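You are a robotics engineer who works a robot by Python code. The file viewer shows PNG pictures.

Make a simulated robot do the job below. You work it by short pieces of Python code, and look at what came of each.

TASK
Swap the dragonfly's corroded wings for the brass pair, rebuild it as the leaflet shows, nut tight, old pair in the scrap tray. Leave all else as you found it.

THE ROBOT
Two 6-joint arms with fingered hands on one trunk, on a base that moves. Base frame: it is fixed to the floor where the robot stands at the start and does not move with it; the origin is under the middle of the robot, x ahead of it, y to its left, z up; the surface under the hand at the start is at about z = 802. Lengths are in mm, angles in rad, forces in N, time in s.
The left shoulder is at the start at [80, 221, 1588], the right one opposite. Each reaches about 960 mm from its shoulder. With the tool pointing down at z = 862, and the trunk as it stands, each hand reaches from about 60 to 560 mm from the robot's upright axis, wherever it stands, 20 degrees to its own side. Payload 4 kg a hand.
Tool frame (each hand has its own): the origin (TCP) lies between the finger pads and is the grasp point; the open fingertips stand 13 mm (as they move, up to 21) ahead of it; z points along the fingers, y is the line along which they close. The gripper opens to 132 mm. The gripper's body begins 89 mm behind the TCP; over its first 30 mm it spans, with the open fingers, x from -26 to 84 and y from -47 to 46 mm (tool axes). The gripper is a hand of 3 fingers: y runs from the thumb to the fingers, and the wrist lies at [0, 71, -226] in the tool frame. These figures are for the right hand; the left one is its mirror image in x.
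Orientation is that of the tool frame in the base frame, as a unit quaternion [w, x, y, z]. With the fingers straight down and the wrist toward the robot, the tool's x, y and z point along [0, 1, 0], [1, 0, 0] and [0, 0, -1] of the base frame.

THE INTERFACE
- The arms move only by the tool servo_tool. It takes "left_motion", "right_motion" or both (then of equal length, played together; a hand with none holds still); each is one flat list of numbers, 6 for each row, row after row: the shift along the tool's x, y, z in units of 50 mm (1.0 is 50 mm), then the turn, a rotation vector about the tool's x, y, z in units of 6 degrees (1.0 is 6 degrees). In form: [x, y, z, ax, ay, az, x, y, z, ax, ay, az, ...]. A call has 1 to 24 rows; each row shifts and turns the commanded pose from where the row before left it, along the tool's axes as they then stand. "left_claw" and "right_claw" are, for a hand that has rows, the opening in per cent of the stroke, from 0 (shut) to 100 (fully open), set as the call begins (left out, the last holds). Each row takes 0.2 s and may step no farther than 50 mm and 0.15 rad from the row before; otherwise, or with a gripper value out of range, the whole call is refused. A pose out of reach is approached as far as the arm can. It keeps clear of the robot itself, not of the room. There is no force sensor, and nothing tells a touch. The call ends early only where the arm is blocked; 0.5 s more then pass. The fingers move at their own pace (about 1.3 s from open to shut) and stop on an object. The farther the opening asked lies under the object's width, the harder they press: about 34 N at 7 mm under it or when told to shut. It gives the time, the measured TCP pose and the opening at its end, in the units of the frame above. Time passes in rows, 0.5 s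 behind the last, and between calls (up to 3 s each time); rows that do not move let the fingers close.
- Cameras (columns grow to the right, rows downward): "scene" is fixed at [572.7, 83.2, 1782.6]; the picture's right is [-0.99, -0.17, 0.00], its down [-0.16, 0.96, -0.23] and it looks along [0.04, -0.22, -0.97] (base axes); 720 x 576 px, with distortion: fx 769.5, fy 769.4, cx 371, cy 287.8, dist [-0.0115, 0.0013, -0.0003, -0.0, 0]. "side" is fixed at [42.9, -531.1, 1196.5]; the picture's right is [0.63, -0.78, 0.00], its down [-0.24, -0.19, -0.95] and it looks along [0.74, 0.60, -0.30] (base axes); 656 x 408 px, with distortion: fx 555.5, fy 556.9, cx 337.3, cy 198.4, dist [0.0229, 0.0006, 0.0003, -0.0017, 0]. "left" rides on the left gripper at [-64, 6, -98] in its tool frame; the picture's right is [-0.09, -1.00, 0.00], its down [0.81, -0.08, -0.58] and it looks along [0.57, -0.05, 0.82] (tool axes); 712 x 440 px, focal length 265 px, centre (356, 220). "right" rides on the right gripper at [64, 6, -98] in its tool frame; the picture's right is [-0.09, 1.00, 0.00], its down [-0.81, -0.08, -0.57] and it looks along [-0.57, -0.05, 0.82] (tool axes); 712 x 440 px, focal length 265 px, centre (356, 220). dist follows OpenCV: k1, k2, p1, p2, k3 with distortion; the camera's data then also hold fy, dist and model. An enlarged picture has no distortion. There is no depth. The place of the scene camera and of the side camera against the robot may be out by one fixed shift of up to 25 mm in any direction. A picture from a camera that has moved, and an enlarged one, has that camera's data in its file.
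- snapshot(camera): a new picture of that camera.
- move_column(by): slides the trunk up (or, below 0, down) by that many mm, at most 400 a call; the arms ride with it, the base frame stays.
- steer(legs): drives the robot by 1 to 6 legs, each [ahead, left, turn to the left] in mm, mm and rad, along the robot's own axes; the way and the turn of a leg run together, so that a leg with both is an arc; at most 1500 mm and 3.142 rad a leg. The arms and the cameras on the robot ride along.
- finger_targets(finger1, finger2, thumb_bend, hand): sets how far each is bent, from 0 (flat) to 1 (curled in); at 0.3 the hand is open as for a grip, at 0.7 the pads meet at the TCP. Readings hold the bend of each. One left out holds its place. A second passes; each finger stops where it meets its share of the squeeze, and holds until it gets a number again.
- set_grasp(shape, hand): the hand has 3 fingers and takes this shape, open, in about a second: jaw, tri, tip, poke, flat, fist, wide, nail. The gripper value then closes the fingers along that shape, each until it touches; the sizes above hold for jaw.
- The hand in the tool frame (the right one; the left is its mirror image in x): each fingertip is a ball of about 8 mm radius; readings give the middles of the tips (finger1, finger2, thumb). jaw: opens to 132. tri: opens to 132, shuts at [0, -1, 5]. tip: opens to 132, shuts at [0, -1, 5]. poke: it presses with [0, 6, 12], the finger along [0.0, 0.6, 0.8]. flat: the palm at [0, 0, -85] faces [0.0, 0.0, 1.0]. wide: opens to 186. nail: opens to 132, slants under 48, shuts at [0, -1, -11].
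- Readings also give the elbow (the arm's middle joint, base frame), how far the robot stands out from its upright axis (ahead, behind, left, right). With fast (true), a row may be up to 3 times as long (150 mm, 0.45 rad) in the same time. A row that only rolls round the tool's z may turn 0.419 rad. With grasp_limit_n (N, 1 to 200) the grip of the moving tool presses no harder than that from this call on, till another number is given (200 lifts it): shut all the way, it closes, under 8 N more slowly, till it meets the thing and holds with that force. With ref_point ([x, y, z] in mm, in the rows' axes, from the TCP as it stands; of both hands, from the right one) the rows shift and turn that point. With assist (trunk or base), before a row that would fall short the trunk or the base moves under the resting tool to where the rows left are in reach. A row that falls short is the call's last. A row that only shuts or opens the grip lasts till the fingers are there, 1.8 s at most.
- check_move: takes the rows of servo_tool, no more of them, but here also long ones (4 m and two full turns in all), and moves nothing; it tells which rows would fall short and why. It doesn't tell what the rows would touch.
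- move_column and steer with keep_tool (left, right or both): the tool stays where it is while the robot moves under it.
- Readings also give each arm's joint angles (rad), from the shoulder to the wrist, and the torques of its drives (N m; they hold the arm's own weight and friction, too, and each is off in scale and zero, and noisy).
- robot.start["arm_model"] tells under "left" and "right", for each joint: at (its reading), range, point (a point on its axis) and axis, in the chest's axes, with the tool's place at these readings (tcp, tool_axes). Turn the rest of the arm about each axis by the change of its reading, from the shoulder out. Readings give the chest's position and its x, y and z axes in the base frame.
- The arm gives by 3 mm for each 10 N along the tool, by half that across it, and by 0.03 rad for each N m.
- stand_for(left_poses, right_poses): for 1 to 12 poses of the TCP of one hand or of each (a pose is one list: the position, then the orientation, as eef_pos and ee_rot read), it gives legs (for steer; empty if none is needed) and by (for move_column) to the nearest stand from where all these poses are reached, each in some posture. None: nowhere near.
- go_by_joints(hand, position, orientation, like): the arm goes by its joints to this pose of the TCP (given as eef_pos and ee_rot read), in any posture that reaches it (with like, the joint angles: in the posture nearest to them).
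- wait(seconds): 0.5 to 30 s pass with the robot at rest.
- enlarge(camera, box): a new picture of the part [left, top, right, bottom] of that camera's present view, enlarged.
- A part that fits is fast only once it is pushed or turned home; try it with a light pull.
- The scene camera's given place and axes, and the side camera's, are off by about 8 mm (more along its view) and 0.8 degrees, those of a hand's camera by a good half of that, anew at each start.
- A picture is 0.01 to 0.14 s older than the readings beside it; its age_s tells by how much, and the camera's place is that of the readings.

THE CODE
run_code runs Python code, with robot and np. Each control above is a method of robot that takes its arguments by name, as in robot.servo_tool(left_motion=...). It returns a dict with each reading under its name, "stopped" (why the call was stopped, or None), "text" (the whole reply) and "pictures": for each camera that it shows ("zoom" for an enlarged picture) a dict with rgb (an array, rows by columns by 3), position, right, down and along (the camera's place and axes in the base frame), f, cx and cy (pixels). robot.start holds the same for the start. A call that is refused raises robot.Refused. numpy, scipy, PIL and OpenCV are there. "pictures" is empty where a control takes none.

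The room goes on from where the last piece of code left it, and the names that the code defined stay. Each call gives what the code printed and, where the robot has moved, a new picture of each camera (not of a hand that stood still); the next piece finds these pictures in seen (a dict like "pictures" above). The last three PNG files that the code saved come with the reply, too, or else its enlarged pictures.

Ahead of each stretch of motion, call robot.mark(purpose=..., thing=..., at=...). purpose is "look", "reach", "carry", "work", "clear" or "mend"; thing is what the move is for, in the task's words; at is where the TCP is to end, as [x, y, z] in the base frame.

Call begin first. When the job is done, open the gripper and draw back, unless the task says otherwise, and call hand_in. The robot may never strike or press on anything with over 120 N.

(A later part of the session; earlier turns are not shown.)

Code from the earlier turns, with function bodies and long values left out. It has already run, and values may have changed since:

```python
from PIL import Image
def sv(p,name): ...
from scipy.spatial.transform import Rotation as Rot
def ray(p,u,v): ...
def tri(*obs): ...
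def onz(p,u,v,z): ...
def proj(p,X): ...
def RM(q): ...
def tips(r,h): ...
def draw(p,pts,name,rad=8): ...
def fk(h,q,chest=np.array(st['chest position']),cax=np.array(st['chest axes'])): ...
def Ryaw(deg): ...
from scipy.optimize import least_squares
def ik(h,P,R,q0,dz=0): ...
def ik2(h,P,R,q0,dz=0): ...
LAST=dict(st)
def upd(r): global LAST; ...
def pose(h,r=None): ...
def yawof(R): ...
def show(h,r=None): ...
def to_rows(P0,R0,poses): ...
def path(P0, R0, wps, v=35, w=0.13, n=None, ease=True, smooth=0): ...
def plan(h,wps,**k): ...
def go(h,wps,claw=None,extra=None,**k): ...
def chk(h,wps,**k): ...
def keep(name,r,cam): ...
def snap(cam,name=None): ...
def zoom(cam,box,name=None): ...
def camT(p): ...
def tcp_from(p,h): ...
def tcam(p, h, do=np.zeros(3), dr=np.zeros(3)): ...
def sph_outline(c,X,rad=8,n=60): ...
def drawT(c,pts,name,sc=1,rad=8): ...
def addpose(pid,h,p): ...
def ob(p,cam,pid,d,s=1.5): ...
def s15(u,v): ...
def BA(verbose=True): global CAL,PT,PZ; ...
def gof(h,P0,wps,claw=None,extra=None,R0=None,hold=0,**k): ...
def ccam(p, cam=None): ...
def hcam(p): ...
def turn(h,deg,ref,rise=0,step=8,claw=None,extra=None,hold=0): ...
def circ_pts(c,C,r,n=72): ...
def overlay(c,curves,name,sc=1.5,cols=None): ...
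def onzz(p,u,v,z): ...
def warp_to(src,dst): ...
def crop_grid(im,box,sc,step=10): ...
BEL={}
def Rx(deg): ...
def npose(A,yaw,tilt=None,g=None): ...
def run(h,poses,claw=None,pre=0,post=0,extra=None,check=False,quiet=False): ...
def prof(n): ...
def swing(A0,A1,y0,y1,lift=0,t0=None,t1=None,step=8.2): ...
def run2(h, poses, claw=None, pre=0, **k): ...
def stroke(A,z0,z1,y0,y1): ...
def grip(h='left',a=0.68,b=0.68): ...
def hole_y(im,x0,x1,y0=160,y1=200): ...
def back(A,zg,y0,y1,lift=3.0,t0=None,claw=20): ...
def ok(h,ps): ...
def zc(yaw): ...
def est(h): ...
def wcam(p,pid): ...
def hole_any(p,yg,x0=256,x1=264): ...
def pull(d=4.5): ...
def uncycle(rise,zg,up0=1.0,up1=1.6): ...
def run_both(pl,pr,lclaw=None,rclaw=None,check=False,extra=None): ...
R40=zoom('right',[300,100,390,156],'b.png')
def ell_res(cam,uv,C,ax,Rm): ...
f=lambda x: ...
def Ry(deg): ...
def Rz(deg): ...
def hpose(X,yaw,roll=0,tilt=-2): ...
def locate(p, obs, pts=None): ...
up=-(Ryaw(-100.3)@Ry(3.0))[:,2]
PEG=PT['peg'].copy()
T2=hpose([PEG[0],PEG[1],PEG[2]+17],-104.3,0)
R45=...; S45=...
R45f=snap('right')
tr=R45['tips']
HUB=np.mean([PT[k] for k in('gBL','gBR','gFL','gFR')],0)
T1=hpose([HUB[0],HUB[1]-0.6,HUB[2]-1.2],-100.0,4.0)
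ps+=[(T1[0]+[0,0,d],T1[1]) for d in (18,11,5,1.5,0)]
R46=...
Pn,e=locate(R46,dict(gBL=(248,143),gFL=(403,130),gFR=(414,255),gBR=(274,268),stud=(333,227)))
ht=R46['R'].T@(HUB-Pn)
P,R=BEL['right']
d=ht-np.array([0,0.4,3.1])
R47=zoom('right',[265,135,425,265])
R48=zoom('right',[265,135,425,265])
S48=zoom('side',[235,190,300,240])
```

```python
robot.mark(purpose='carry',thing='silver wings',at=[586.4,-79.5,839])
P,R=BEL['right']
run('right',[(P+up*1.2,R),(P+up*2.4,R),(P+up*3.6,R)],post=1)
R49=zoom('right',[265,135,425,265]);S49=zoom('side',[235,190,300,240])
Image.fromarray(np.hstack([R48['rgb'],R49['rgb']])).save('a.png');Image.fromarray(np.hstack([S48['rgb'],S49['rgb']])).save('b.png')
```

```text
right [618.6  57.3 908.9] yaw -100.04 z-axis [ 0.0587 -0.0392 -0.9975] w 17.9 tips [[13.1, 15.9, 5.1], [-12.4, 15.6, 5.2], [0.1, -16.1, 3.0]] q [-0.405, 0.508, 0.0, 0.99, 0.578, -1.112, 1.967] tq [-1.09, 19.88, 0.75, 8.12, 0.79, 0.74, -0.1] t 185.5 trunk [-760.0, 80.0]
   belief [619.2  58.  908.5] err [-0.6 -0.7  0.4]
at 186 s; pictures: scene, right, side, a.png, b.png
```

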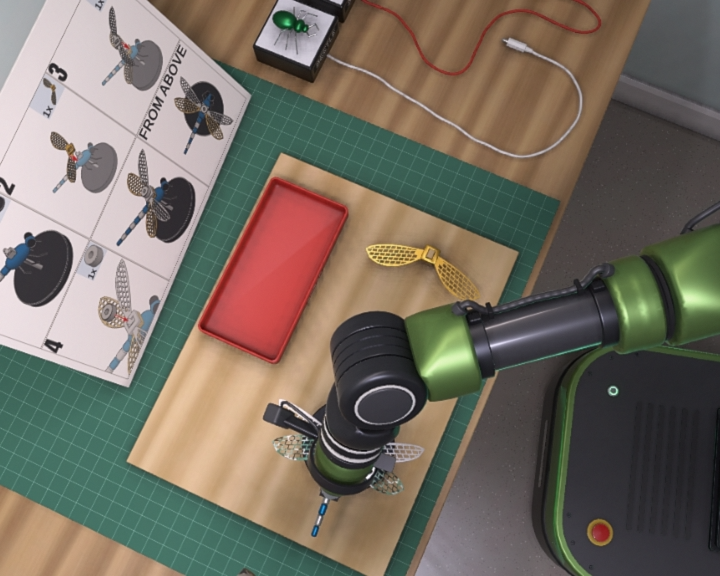

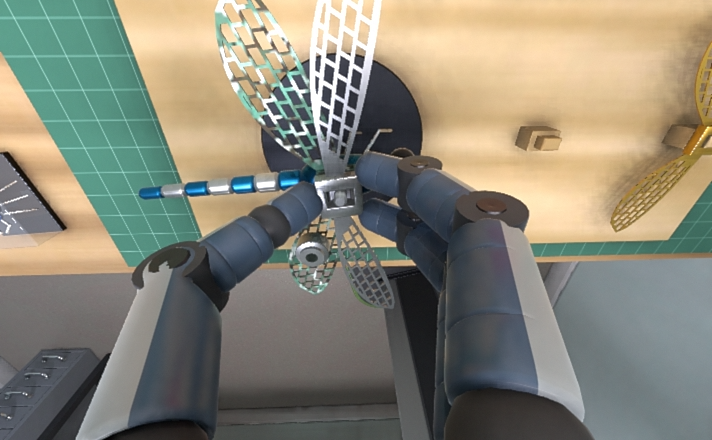

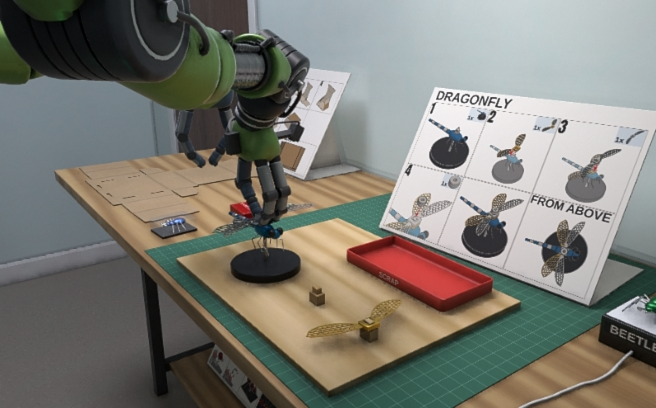

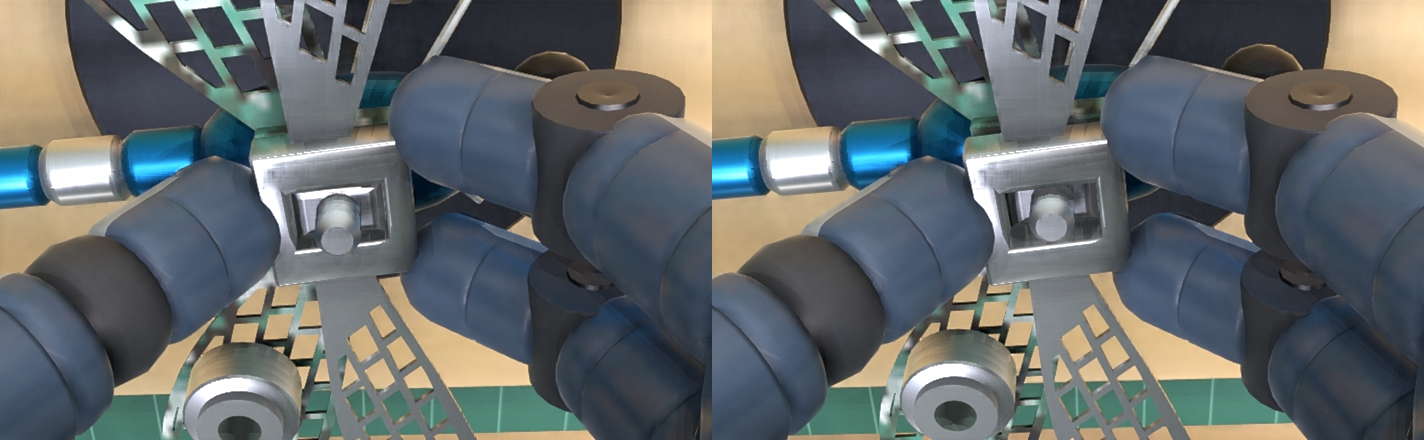

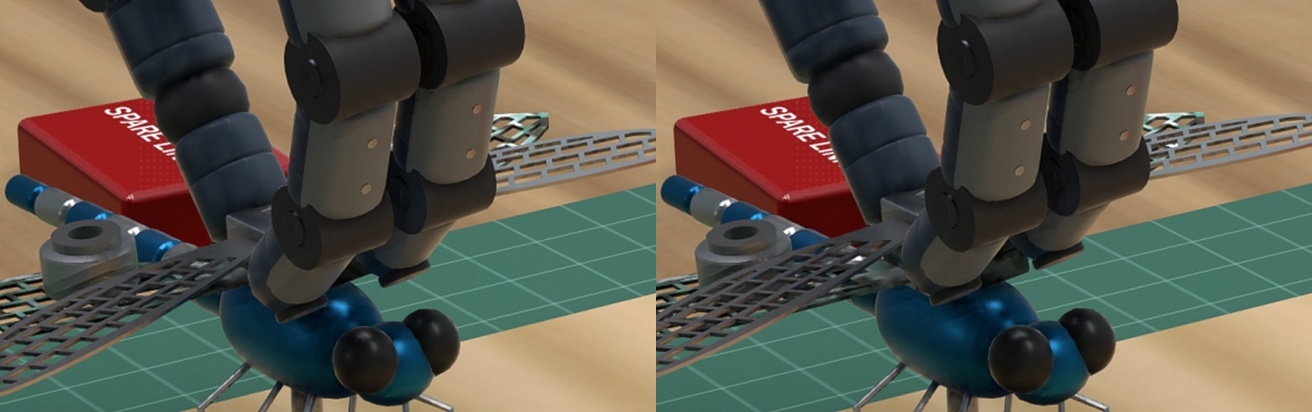

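```python
P,R=BEL['right']
run('right',[(P+[0,0,d],R) for d in (2,5,9,14,18)]+[(P+[-1,-5,21],R)])
R50=zoom('right',[265,135,425,265],'a.png');S50=zoom('side',[215,178,310,250],'b.png')
```

```text
right [618.8  52.7 926.8] yaw -100.03 z-axis [ 0.0609 -0.0374 -0.9974] w 17.9 tips [[13.1, 15.9, 5.1], [-11.9, 14.8, 5.6], [0.1, -16.1, 3.0]] q [-0.396, 0.49, 0.0, 1.077, 0.564, -1.176, 2.0] tq [-0.41, 17.2, 1.27, 7.69, 0.4, 0.35, -0.09] t 187.2 trunk [-760.0, 80.0]
   belief [618.2  53.  929.5] err [ 0.6 -0.3 -2.7]
at 187 s; pictures: scene, right, side, a.png, b.png
```

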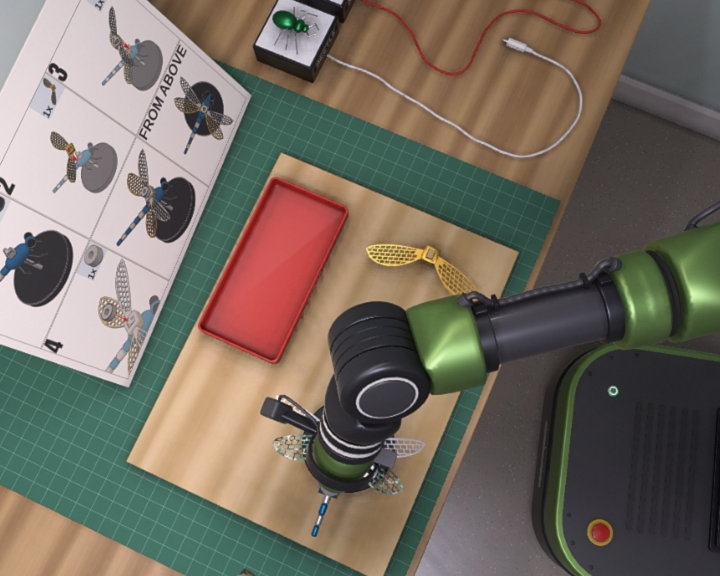

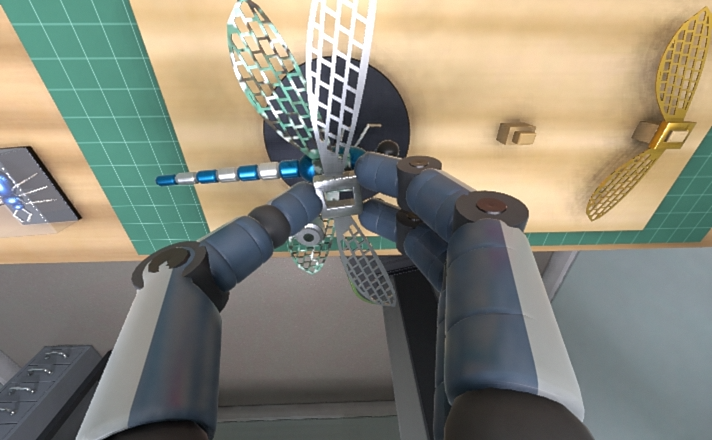

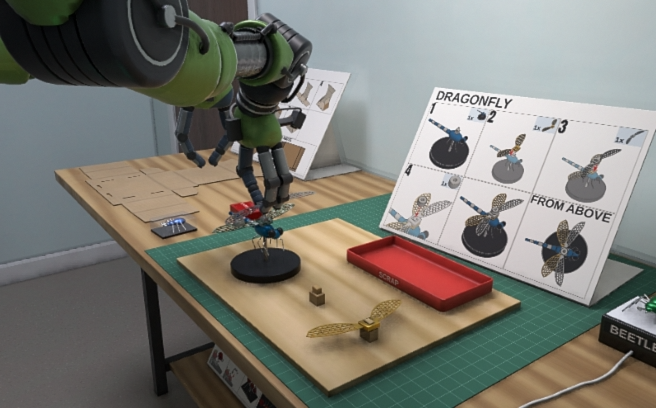

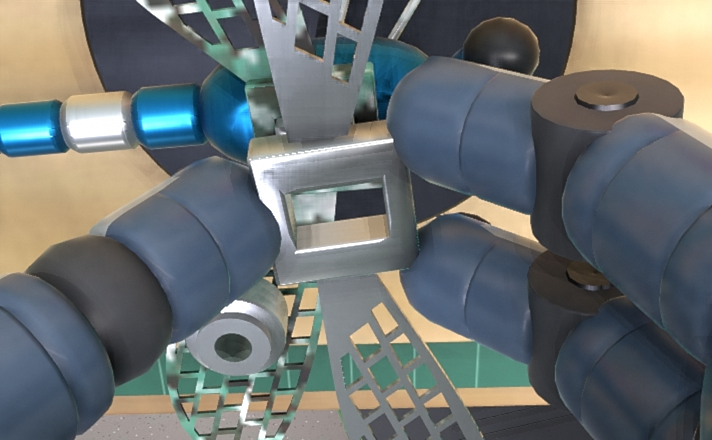

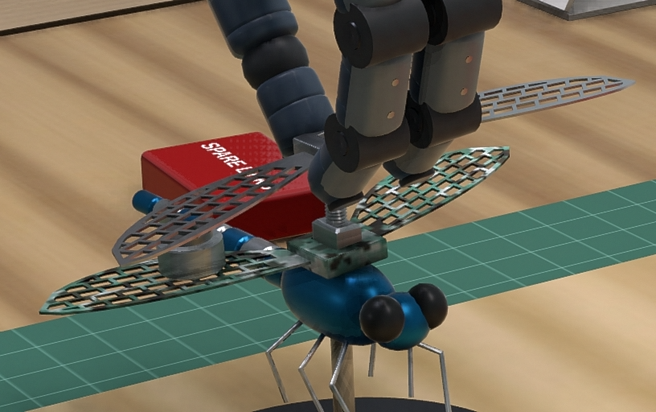

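```python
# part frame: x toward the far (L) wing, y toward the head, z down (like the tool), origin at hub top centre
def model(kind):
    m=dict(BL=(9.75,-9.75,0),FL=(9.75,9.75,0),FR=(-9.75,9.75,0),BR=(-9.75,-9.75,0))
    if kind=='s': m.update(tL=(85.3,22.0,2.45),tR=(-85.3,22.0,2.45))
    else: m.update(tL=(78,-25.2,2.8),tR=(-78,-25.2,2.8))
    return {k:np.array(v,float) for k,v in m.items()}
def fitpart(kind,hand_obs,fix_obs,P,R,t0=(0,0,3.2)):
    m=model(kind)
    def f(x):
        Q=Rot.from_rotvec(x[3:6]).as_matrix();r=[]
        for p,d,s in hand_obs:
            c=hcam(p)
            for k,uv in d.items(): r+=list((proj(c,x[:3]+Q@m[k])-uv)/s)
        for c,d,s in fix_obs:
            for k,uv in d.items(): r+=list((proj(c,P+x[6:9]+R@(x[:3]+Q@m[k]))-uv)/s)
        return np.r_[r,x[6:9]/.6,(x[:3]-t0)/1.5]
    s=least_squares(f,np.r_[t0,0,0,0,0,0,0],loss='soft_l1',f_scale=2)
    J=s.jac;sd=np.sqrt(np.diag(np.linalg.inv(J.T@J)))
    print('part in tool',s.x[:3].round(2),np.degrees(s.x[3:6]).round(2),'sd',sd[:3].round(2),np.degrees(sd[3:6]).round(2),'dP',s.x[6:].round(2),'res',s.fun[:-6].round(1))
    return s.x[:3],Rot.from_rotvec(s.x[3:6]).as_matrix(),P+s.x[6:9]
R51=zoom('right',[330,230,430,320],'a.png');R52=zoom('right',[305,165,375,225],'b.png')
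Pe,Re=est('right');print(Pe)
```

```text
[619.85646716  52.87831151 927.41943169]
at 187 s; pictures: a.png, b.png
```

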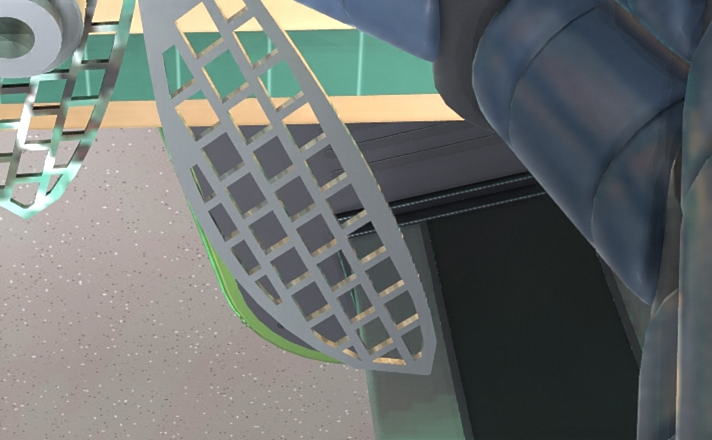

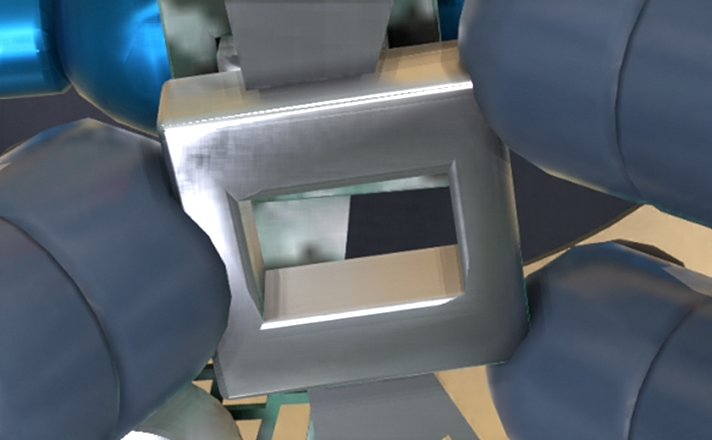

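```python
tS,QS,Pe=fitpart('s',[(R52,dict(BL=(161,129),BR=(226,399)),3),(R52,dict(FR=(531,358),FL=(503,79)),6),(R51,dict(tR=(432,374)),3)],
                 [(ccam(S50,'side'),dict(tR=(119,266),tL=(636,82)),2.5)],Pe,Re)
print('pegs heading',np.degrees(np.arctan2(*(PT['bpeg']-PT['peg'])[[1,0]])),np.degrees(np.arctan2(*(PT['bL']-PT['bR'])[[1,0]]))-90)
c=wcam(R45,'R3');a=onzz(c,275,173,827.5);b=onzz(c,403,163,827.5);print(a,b,np.degrees(np.arctan2(*(b-a)[[1,0]])))
c=wcam(R40,'R1');a=onzz(c,242,173,827.5);b=onzz(c,433,171,827.5);print(a,b,np.degrees(np.arctan2(*(b-a)[[1,0]])))
print('shoulder',tri((ccam(S45,'side'),383,292),(wcam(R45,'R3'),403,163)),'foot',tri((ccam(S45,'side'),383,366),(wcam(R45,'R3'),399,127)))
```

```text
part in tool [0.74 0.2  1.71] [ 2.14  0.27 -1.97] sd [0.39 0.17 0.6 ] [1.23 0.31 0.27] dP [-0.64  0.42 -0.06] res [ 0.4 -0.   0.6 -0.2 -0.3  0.3 -1.6  0.9 -0.8 -0.3  1.8 -0.6 -0.2  0.4]
pegs heading -104.72921427173281 -104.79228350386528
[596.1739024  -71.98229791 827.5       ] [590.77856372 -91.0126733  827.5       ] -105.82866652579713
[595.49797809 -71.91511278 827.5       ] [590.51221516 -91.12565699 827.5       ] -104.54913024220616
shoulder (array([590.5, -90.9, 826.9]), [0.1, 0.1]) foot (array([590.3, -90.9, 811.4]), [0.1, 0.1])
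at 187 s; pictures: none, as the robot has not moved
```

```python
def ppose(X,yaw,t,Q):
    R=Ryaw(yaw)@Q.T;return np.array(X,float)-R@t,R
PEG=PT['peg'].copy();BEL['right']=(Pe,Re)
T2=ppose([PEG[0],PEG[1],845.6],-104.7,tS,QS)
ps=path(Pe,Re,[ppose([602,-20,922],-102.5,tS,QS),ppose([PEG[0]+2,PEG[1]+8,890],-104.7,tS,QS),(T2[0]+[0,0,14],T2[1])],v=18,smooth=2)
ps+=[(T2[0]+[0,0,d],T2[1]) for d in (8,3,0)]
if ok('right',ps):
    run('right',ps,post=1)
    R53=zoom('right',[295,150,385,225],'a.png');S53=zoom('side',[260,255,380,325],'b.png');print(est('right')[0])
```

```text
every row is in reach
right [584.5 -79.1 849.7] yaw -106.67 z-axis [-0.0177 -0.0378 -0.9991] w 17.9 tips [[13.1, 15.9, 5.1], [-11.9, 14.8, 5.6], [0.1, -16.1, 3.0]] q [-0.168, 0.335, 0.0, 1.091, 0.635, -1.182, 1.855] tq [-0.78, 15.47, 1.15, 6.7, 0.52, 0.35, -0.08] t 190.5 trunk [-760.0, 80.0]
   belief [585.7 -79.  847.3] err [-1.2 -0.1  2.4]
[584.99244314 -78.34311752 849.26305126]
at 191 s; pictures: scene, right, side, a.png, b.png
```

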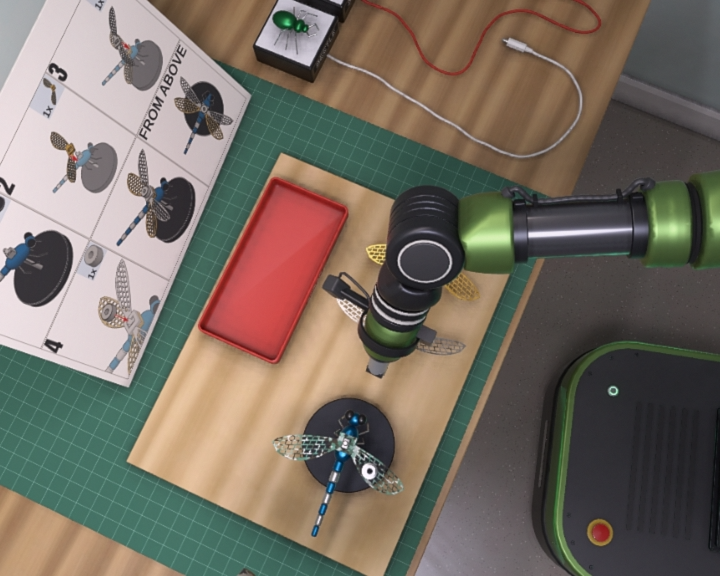

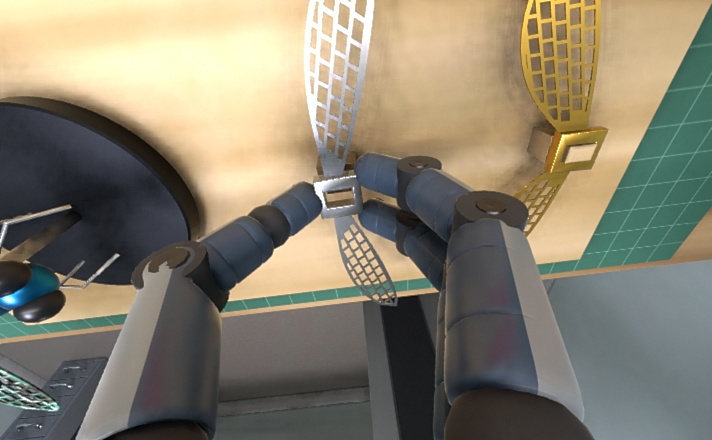

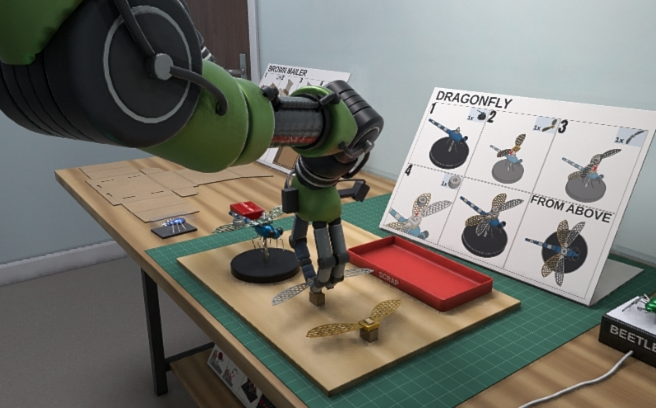

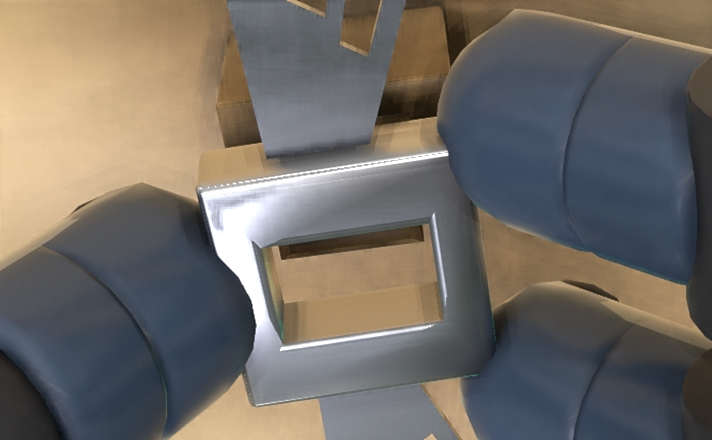

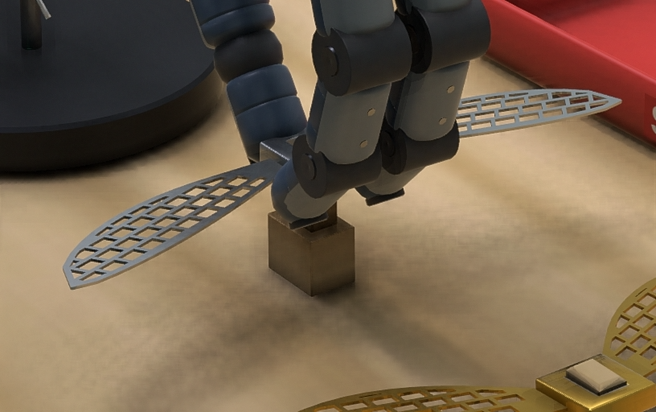

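```python
Rp=Ryaw(-104.7)
def pegpts(C,pre,zs=826.9,zf=811.4,R=Rp):
    d={}
    for n,(a,b) in dict(BL=(1,-1),FL=(1,1),FR=(-1,1),BR=(-1,-1)).items():
        q=np.array([C[0],C[1],0])+R@[7.05*a,9.9*b,0];d[pre+'s'+n]=q+[0,0,zs];d[pre+'f'+n]=q+[0,0,zf]
        q=np.array([C[0],C[1],0])+R@[4*a,6*b,0];d[pre+'k'+n]=q+[0,0,C[2]-1];d[pre+'j'+n]=q+[0,0,zs]
    return d
PP={**PT,**pegpts(PEG,'p'),**pegpts(PT['bpeg'],'b')}
def boxes(c,d,pre,Tf=lambda X:X):
    return [[proj(c,Tf(d[pre+l+n])) for n in('BL','FL','FR','BR','BL')] for l in 'sfkj']
R53f=snap('right')
Pn,e=locate(R53,dict(psBL=(216,105),pfFL=(443,6)),PP);print(Pn,e)
Pn2,e=locate({**R53f,'cam':'right','P':Pn,'R':R53['R']},dict(bpeg=(580,153)),PP);print(Pn2,e)
t2,Q2,P2=fitpart('s',[(R53,dict(BL=(198,190),BR=(253,406)),2.5)],[(ccam(S53,'side'),dict(tR=(71,289),tL=(621,101)),2.)],Pn,R53['R'],t0=tS)
X=Pn+R53['R']@t2;print('hub',X,'peg',PEG,Rot.from_matrix(Rp.T@R53['R']@Q2).as_rotvec(degrees=True))
X=Pn+R53['R']@tS;print('hub',X,'peg',PEG,Rot.from_matrix(Rp.T@R53['R']@QS).as_rotvec(degrees=True))
overlay(hcam(R53),boxes(hcam(R53),PP,'p',lambda X:R53['R'].T@(X-Pn)),'a.png')
overlay(ccam(S53,'side'),boxes(ccam(S53,'side'),PP,'p'),'b.png')
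```

```text
[585.08641562 -79.43989882 848.59816999] [ 1.1  0.3 -1.2 -0.6  0.8 -0.5 -1.6]
[584.90655238 -80.16695202 849.27814228] [ 0.7  0.3 -0.3 -1.   1. ]
part in tool [1.35 0.24 1.05] [ 2.65  0.76 -2.37] sd [0.53 0.22 0.64] [2.51 0.3  0.37] dP [ 0.16 -0.19  0.02] res [ 0.  -0.1  0.  -0.  -0.1  0.  -0.2  0. ]
hub [586.28984353 -80.09321957 847.5534642 ] peg [586.36664435 -79.4569662  835.74034632] [ 0.28209235  0.36816528 -0.39425287]
hub [585.70571605 -79.90360507 846.89677232] peg [586.36664435 -79.4569662  835.74034632] [-0.21778711 -0.12586214  0.00887425]
at 191 s; pictures: a.png, b.png
```

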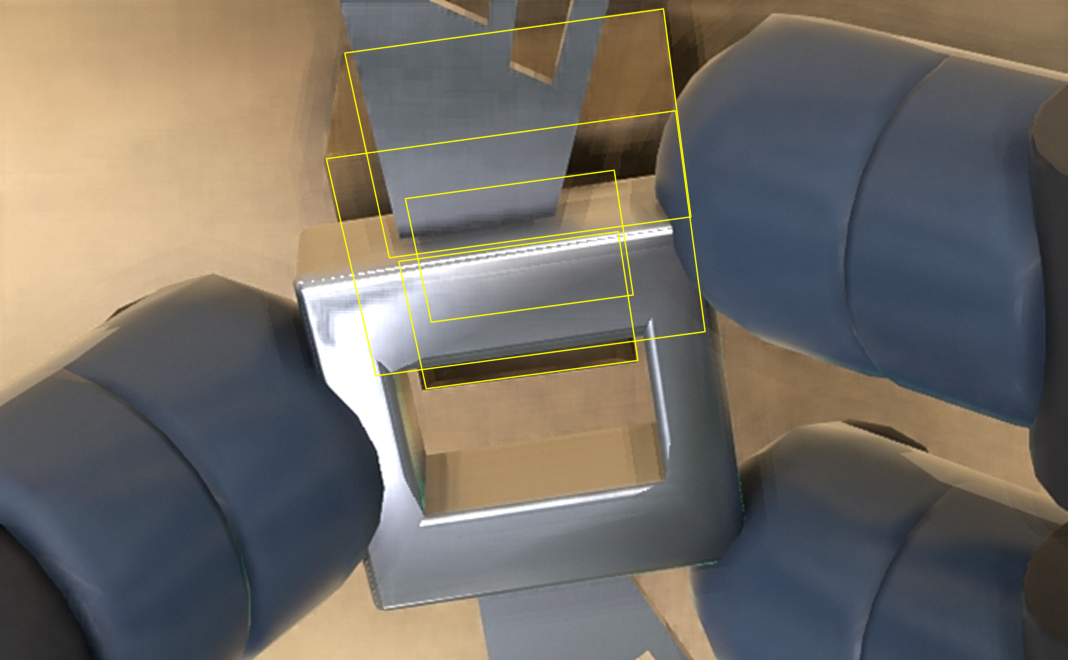

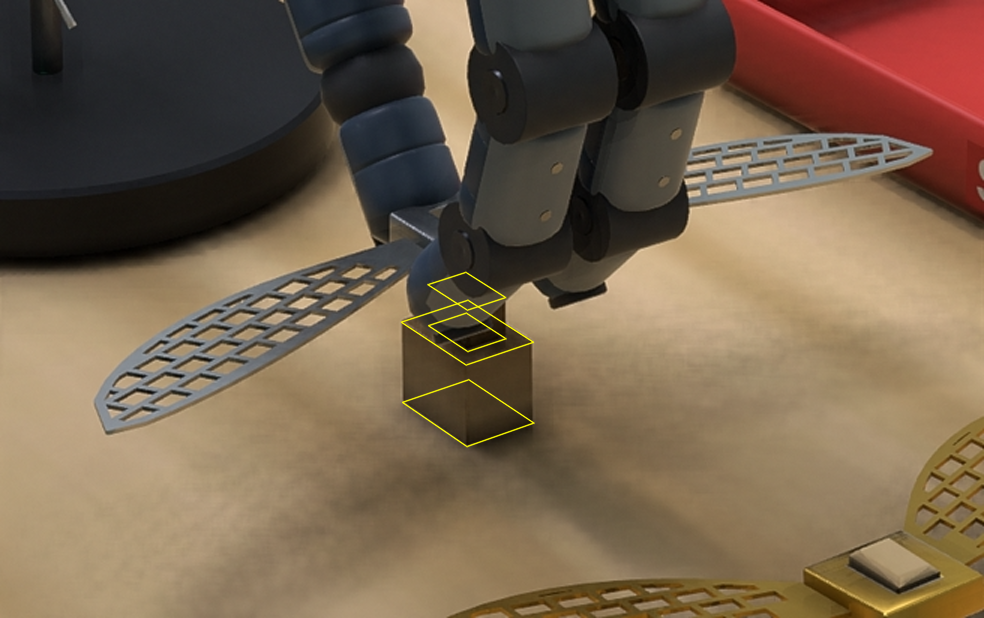

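```python
BEL['right']=(Pn,R53['R']);P,R=BEL['right'];dxy=np.array([0.35,0.5,0])
run('right',[(P+dxy+[0,0,-d],R) for d in (2,4.5,6.5,8.2)],post=1)
R54=zoom('right',[295,150,385,225],'a.png');S54=zoom('side',[260,255,380,325],'b.png')
```

```text
right [584.4 -77.7 841.6] yaw -106.56 z-axis [-0.0162 -0.0421 -0.999 ] w 17.9 tips [[13.1, 15.9, 5.1], [-11.9, 14.8, 5.6], [0.1, -16.1, 3.0]] q [-0.169, 0.346, 0.0, 1.051, 0.642, -1.157, 1.836] tq [-0.66, 15.87, 0.4, 7.13, 0.48, 0.41, -0.09] t 191.8 trunk [-760.0, 80.0]
   belief [585.4 -78.9 840.4] err [-1.   1.2  1.2]
at 192 s; pictures: scene, right, side, a.png, b.png
```

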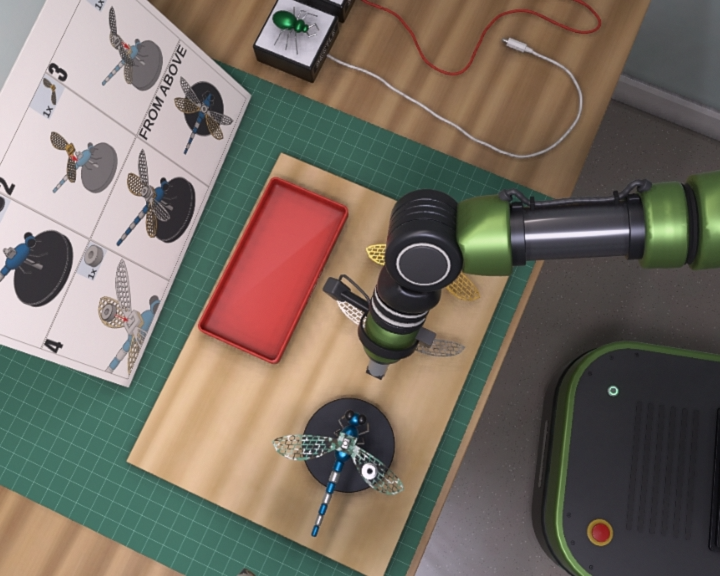

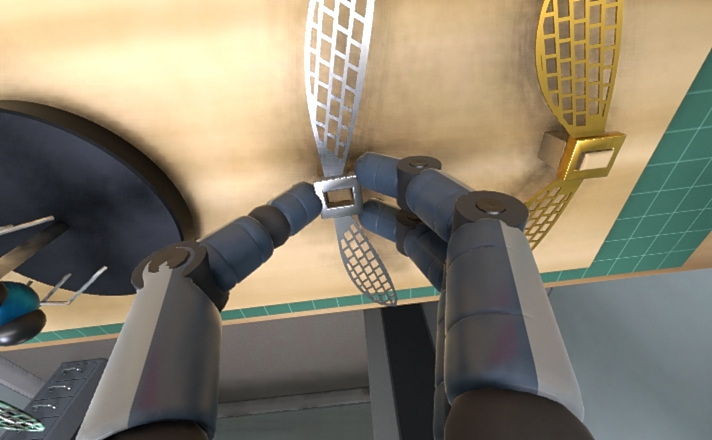

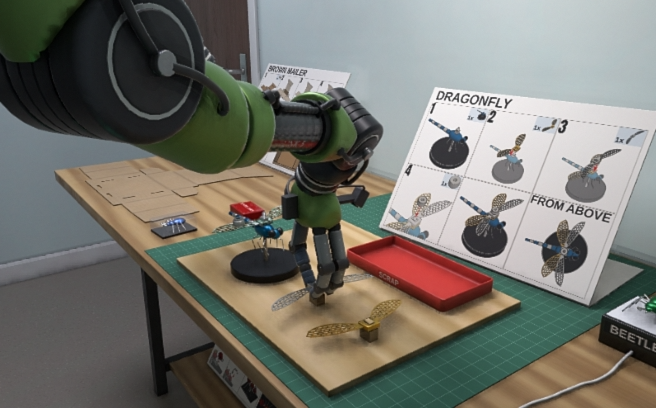

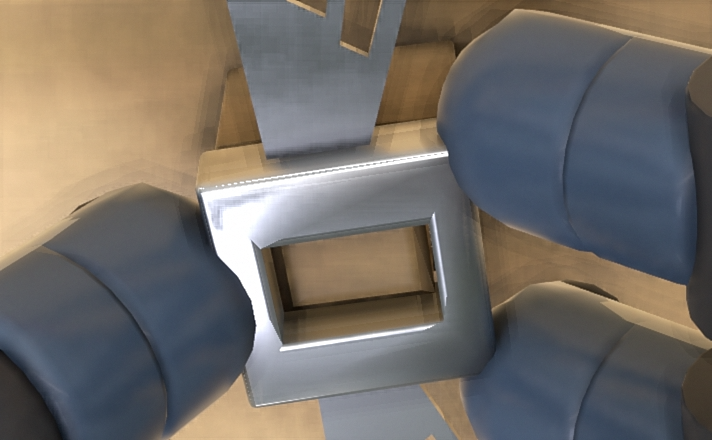

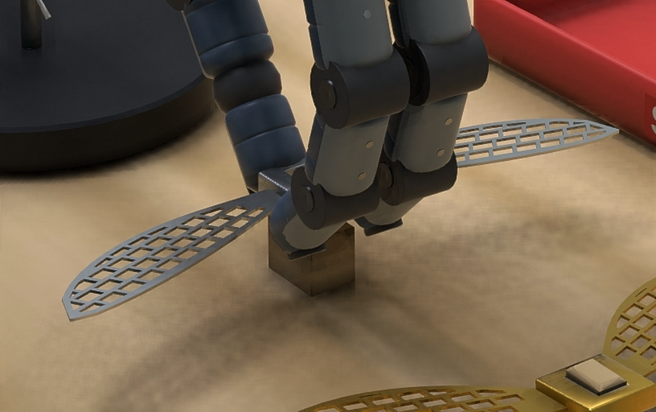

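```python
P,R=BEL['right']
run('right',[(P+[0,0,-d],R) for d in (2.2,4.2,5.6)],post=1)
R55=zoom('right',[295,150,385,225])
robot.mark(purpose='clear',thing='silver wings',at=(P+[0,0,40]).round(1).tolist())
run('right',[],claw=21,post=1)
R56=zoom('right',[295,150,385,225]);S56=zoom('side',[260,255,380,325],'b.png')
Image.fromarray(np.hstack([R55['rgb'],R56['rgb']])).save('a.png')
C56=zoom('scene',[325,420,410,500],'c.png');print(est('right')[0])
```

```text
right [584.2 -78.3 835.4] yaw -106.56 z-axis [-0.0162 -0.0421 -0.999 ] w 17.3 tips [[12.2, 13.8, 4.9], [-11.9, 14.8, 5.6], [0.1, -16.1, 3.0]] q [-0.169, 0.351, 0.0, 1.025, 0.648, -1.141, 1.822] tq [-0.78, 15.05, 0.2, 7.4, 0.48, 0.33, -0.12] t 193.0 trunk [-760.0, 80.0]
   belief [585.4 -78.9 834.8] err [-1.2  0.6  0.6]
right [584.3 -78.2 835.5] yaw -106.45 z-axis [-0.0162 -0.0421 -0.999 ] w 27.4 tips [[12.2, 20.7, 5.0], [-10.8, 21.3, 4.9], [0.4, -21.4, 4.0]] q [-0.169, 0.351, 0.0, 1.026, 0.648, -1.141, 1.822] tq [-0.51, 14.54, 0.62, 7.1, 0.26, 0.22, 0.0] t 194.2 trunk [-760.0, 80.0]
   belief [585.4 -78.9 834.8] err [-1.1  0.7  0.7]
[584.56657862 -78.57311038 835.13020782]
at 194 s; pictures: scene, right, side, b.png, a.png, c.png
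```

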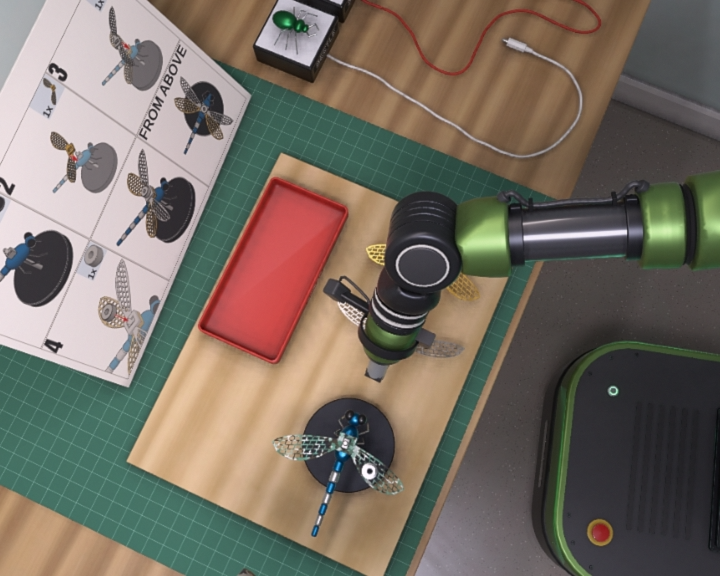

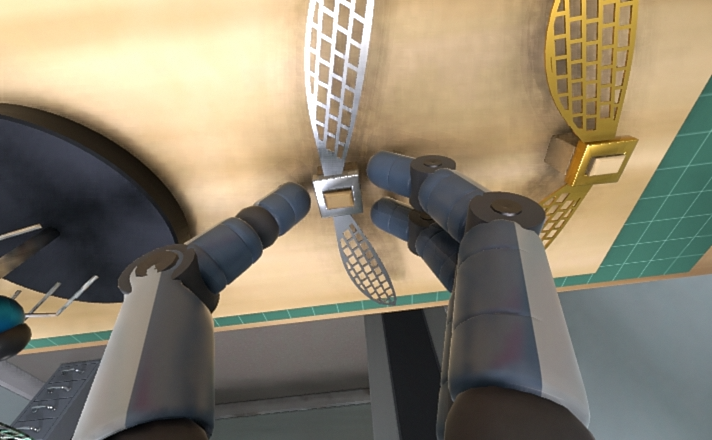

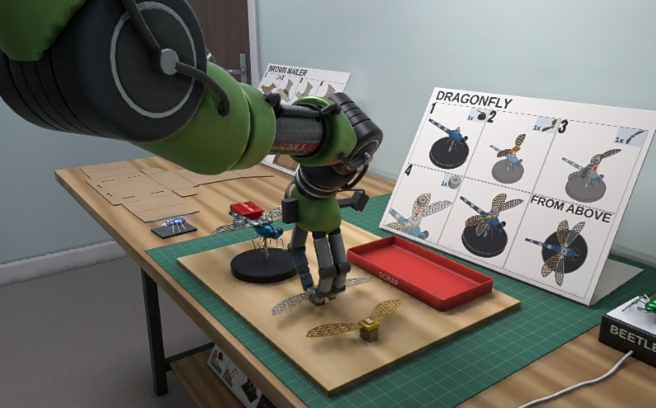

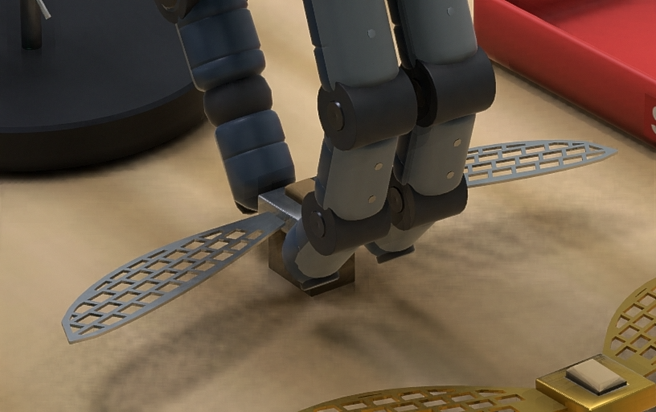

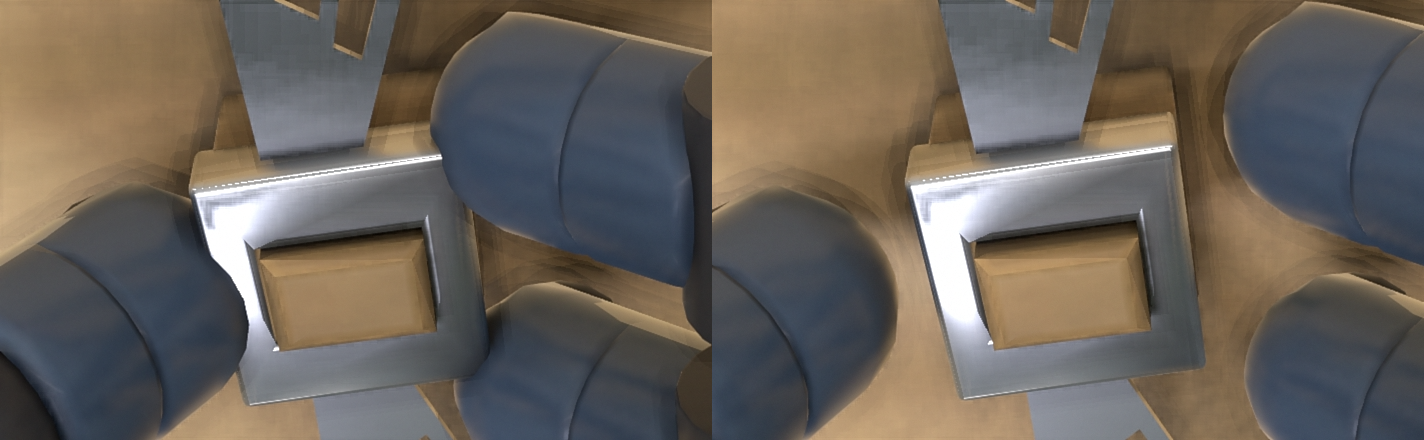

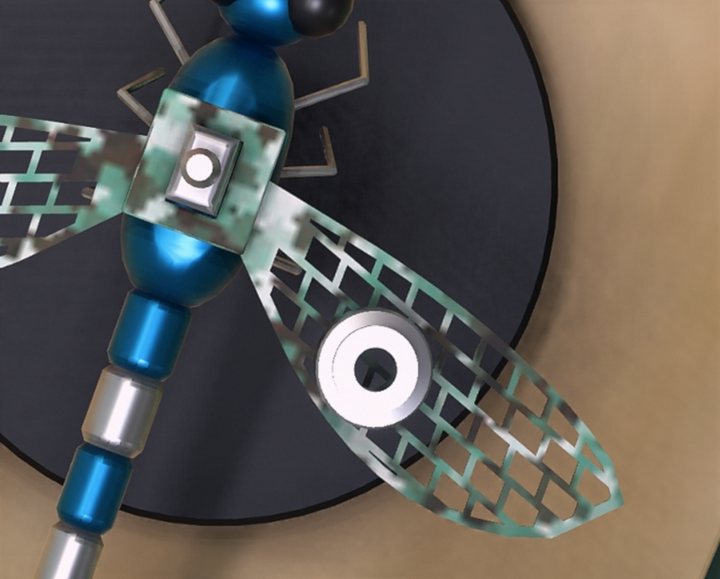

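```python
SILVER_REL=dict(pose=est('right'),pic=R56)
BEL['right']=est('right');P,R=BEL['right']
run('right',[(P+[0,0,d],R) for d in (3,10,22)]+path(P+[0,0,22],R,[hpose([590,-95,915],-102)],v=22,ease=False))
robot.mark(purpose='mend',thing='nut',at=[589,82,897])
r=upd(robot.set_grasp(shape='tip',hand='left'));print(r['text'])
```

```text
right [588.6 -95.8 921. ] yaw -102.29 z-axis [-0.0056 -0.0336 -0.9994] w 27.8 tips [[12.2, 20.7, 5.0], [-11.7, 21.1, 6.0], [0.4, -21.4, 4.0]] q [-0.127, 0.314, 0.0, 1.325, 0.628, -1.415, 1.883] tq [-0.69, 14.91, 0.71, 7.6, 0.29, 0.17, -0.01] t 196.0 trunk [-760.0, 80.0]
   belief [590.1 -94.7 919.5] err [-1.5 -1.1  1.5]
clock: 196.9
left_eef_pos: [648.6, 224.9, 964.7]
left_ee_rot: [-0.015, -0.498, 0.866, 0.028]
left_width: 131.3
left_shape: tip
left_bend: [0.31, 0.31, 0.3]
left_fingertips: [[-11.5, 72.6, 5.8], [12.2, 72.7, 5.8], [0.6, -73.1, 5.0]]
left_joint angles: [0.061, 0.375, 0.0, 1.37, 0.36, -1.213, 2.519]
left_joint torques: [0.22, 17.5, 0.07, 7.61, 0.22, 0.36, -0.03]
left_elbow: [250.8, 231.2, 1176.5]
right_eef_pos: [588.7, -95.7, 921.1]
right_ee_rot: [0.017, 0.994, -0.107, -0.002]
right_width: 27.8
right_shape: jaw
right_bend: [0.62, 0.62, 0.61]
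right_fingertips: [[12.2, 20.7, 5.0], [-11.7, 21.1, 6.0], [0.4, -21.4, 4.0]]
right_joint angles: [-0.127, 0.316, 0.0, 1.325, 0.628, -1.415, 1.883]
right_joint torques: [-0.04, 14.21, 0.36, 7.94, 0.49, 0.35, 0.01]
right_elbow: [231.5, -200.8, 1165.9]
trunk travel left (down, up): [-760.0, 80.0]
robot x, y, heading: [0.2, -0.4, 0.003]
stands out: [725.0, 290.0, 308.0, 301.0]
chest position: [4.5, 0.5, 1508.3]
chest axes: [[1.0, 0.0, -0.0029], [0.0, 1.0, -0.0003], [0.0029, 0.0003, 1.0]]
at 197 s; pictures: scene, right, left, side
```

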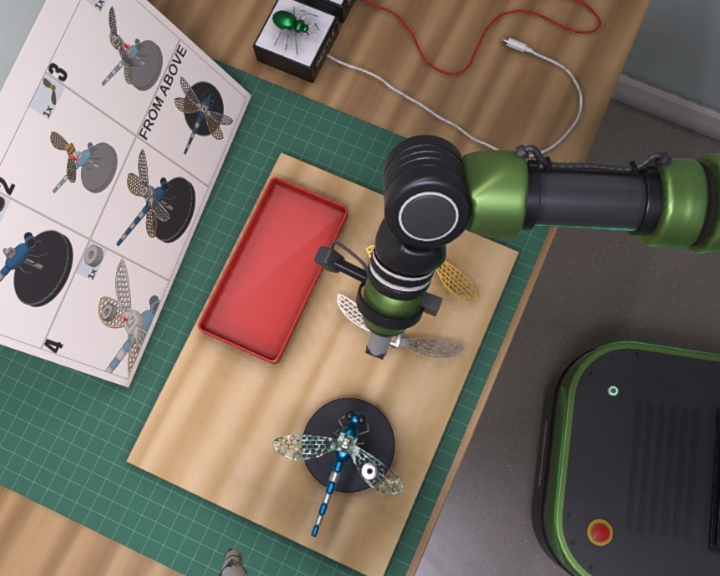

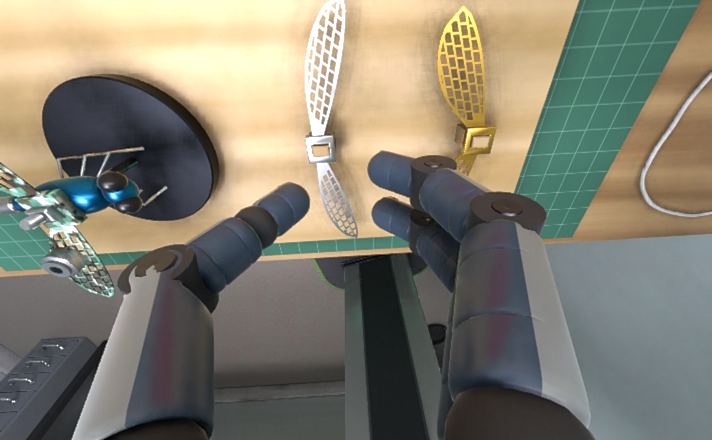

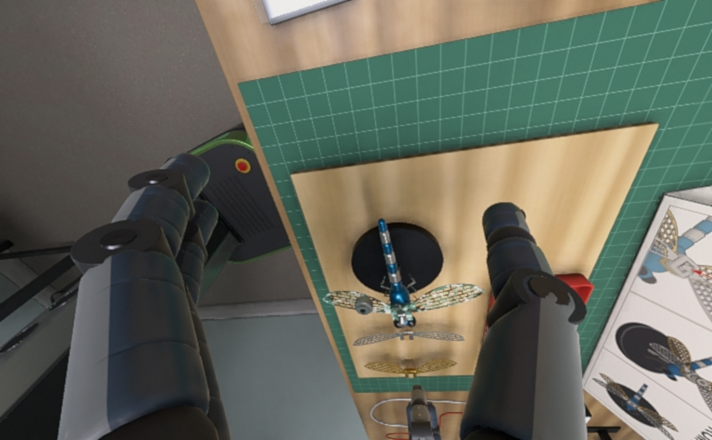

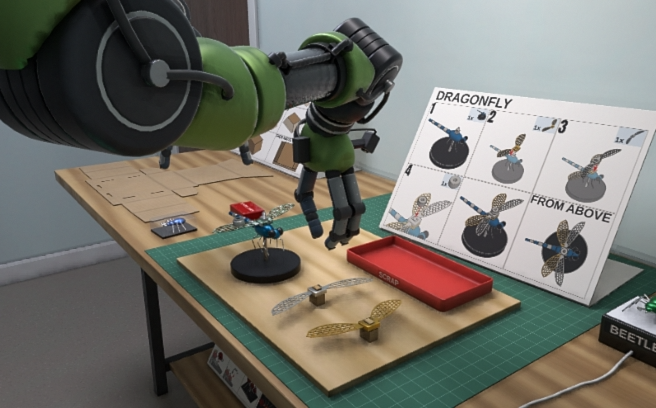

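```python
BEL['left']=est('left')
r=run('left',[],claw=20,post=1);print(LAST['left_bend'])
L57=zoom('left',[270,140,450,260],'a.png')
L58=zoom('left',[320,270,420,335],'b.png')
S58=zoom('side',[210,200,275,245],'c.png')
```

```text
left [648.6 224.9 964.7] yaw 149.81 z-axis [-0.0539  0.0336 -0.998 ] w 27.0 tips [[-11.8, 21.5, 5.7], [11.4, 20.7, 5.6], [0.6, -20.9, 3.8]] q [0.061, 0.375, 0.0, 1.37, 0.36, -1.213, 2.519] tq [0.39, 17.62, 0.32, 7.65, 0.19, 0.28, -0.02] t 199.2 trunk [-760.0, 80.0]
   belief [647.8 225.4 964.2] err [ 0.8 -0.5  0.5]
[0.62, 0.63, 0.62]
at 199 s; pictures: scene, left, side, a.png, b.png, c.png
```

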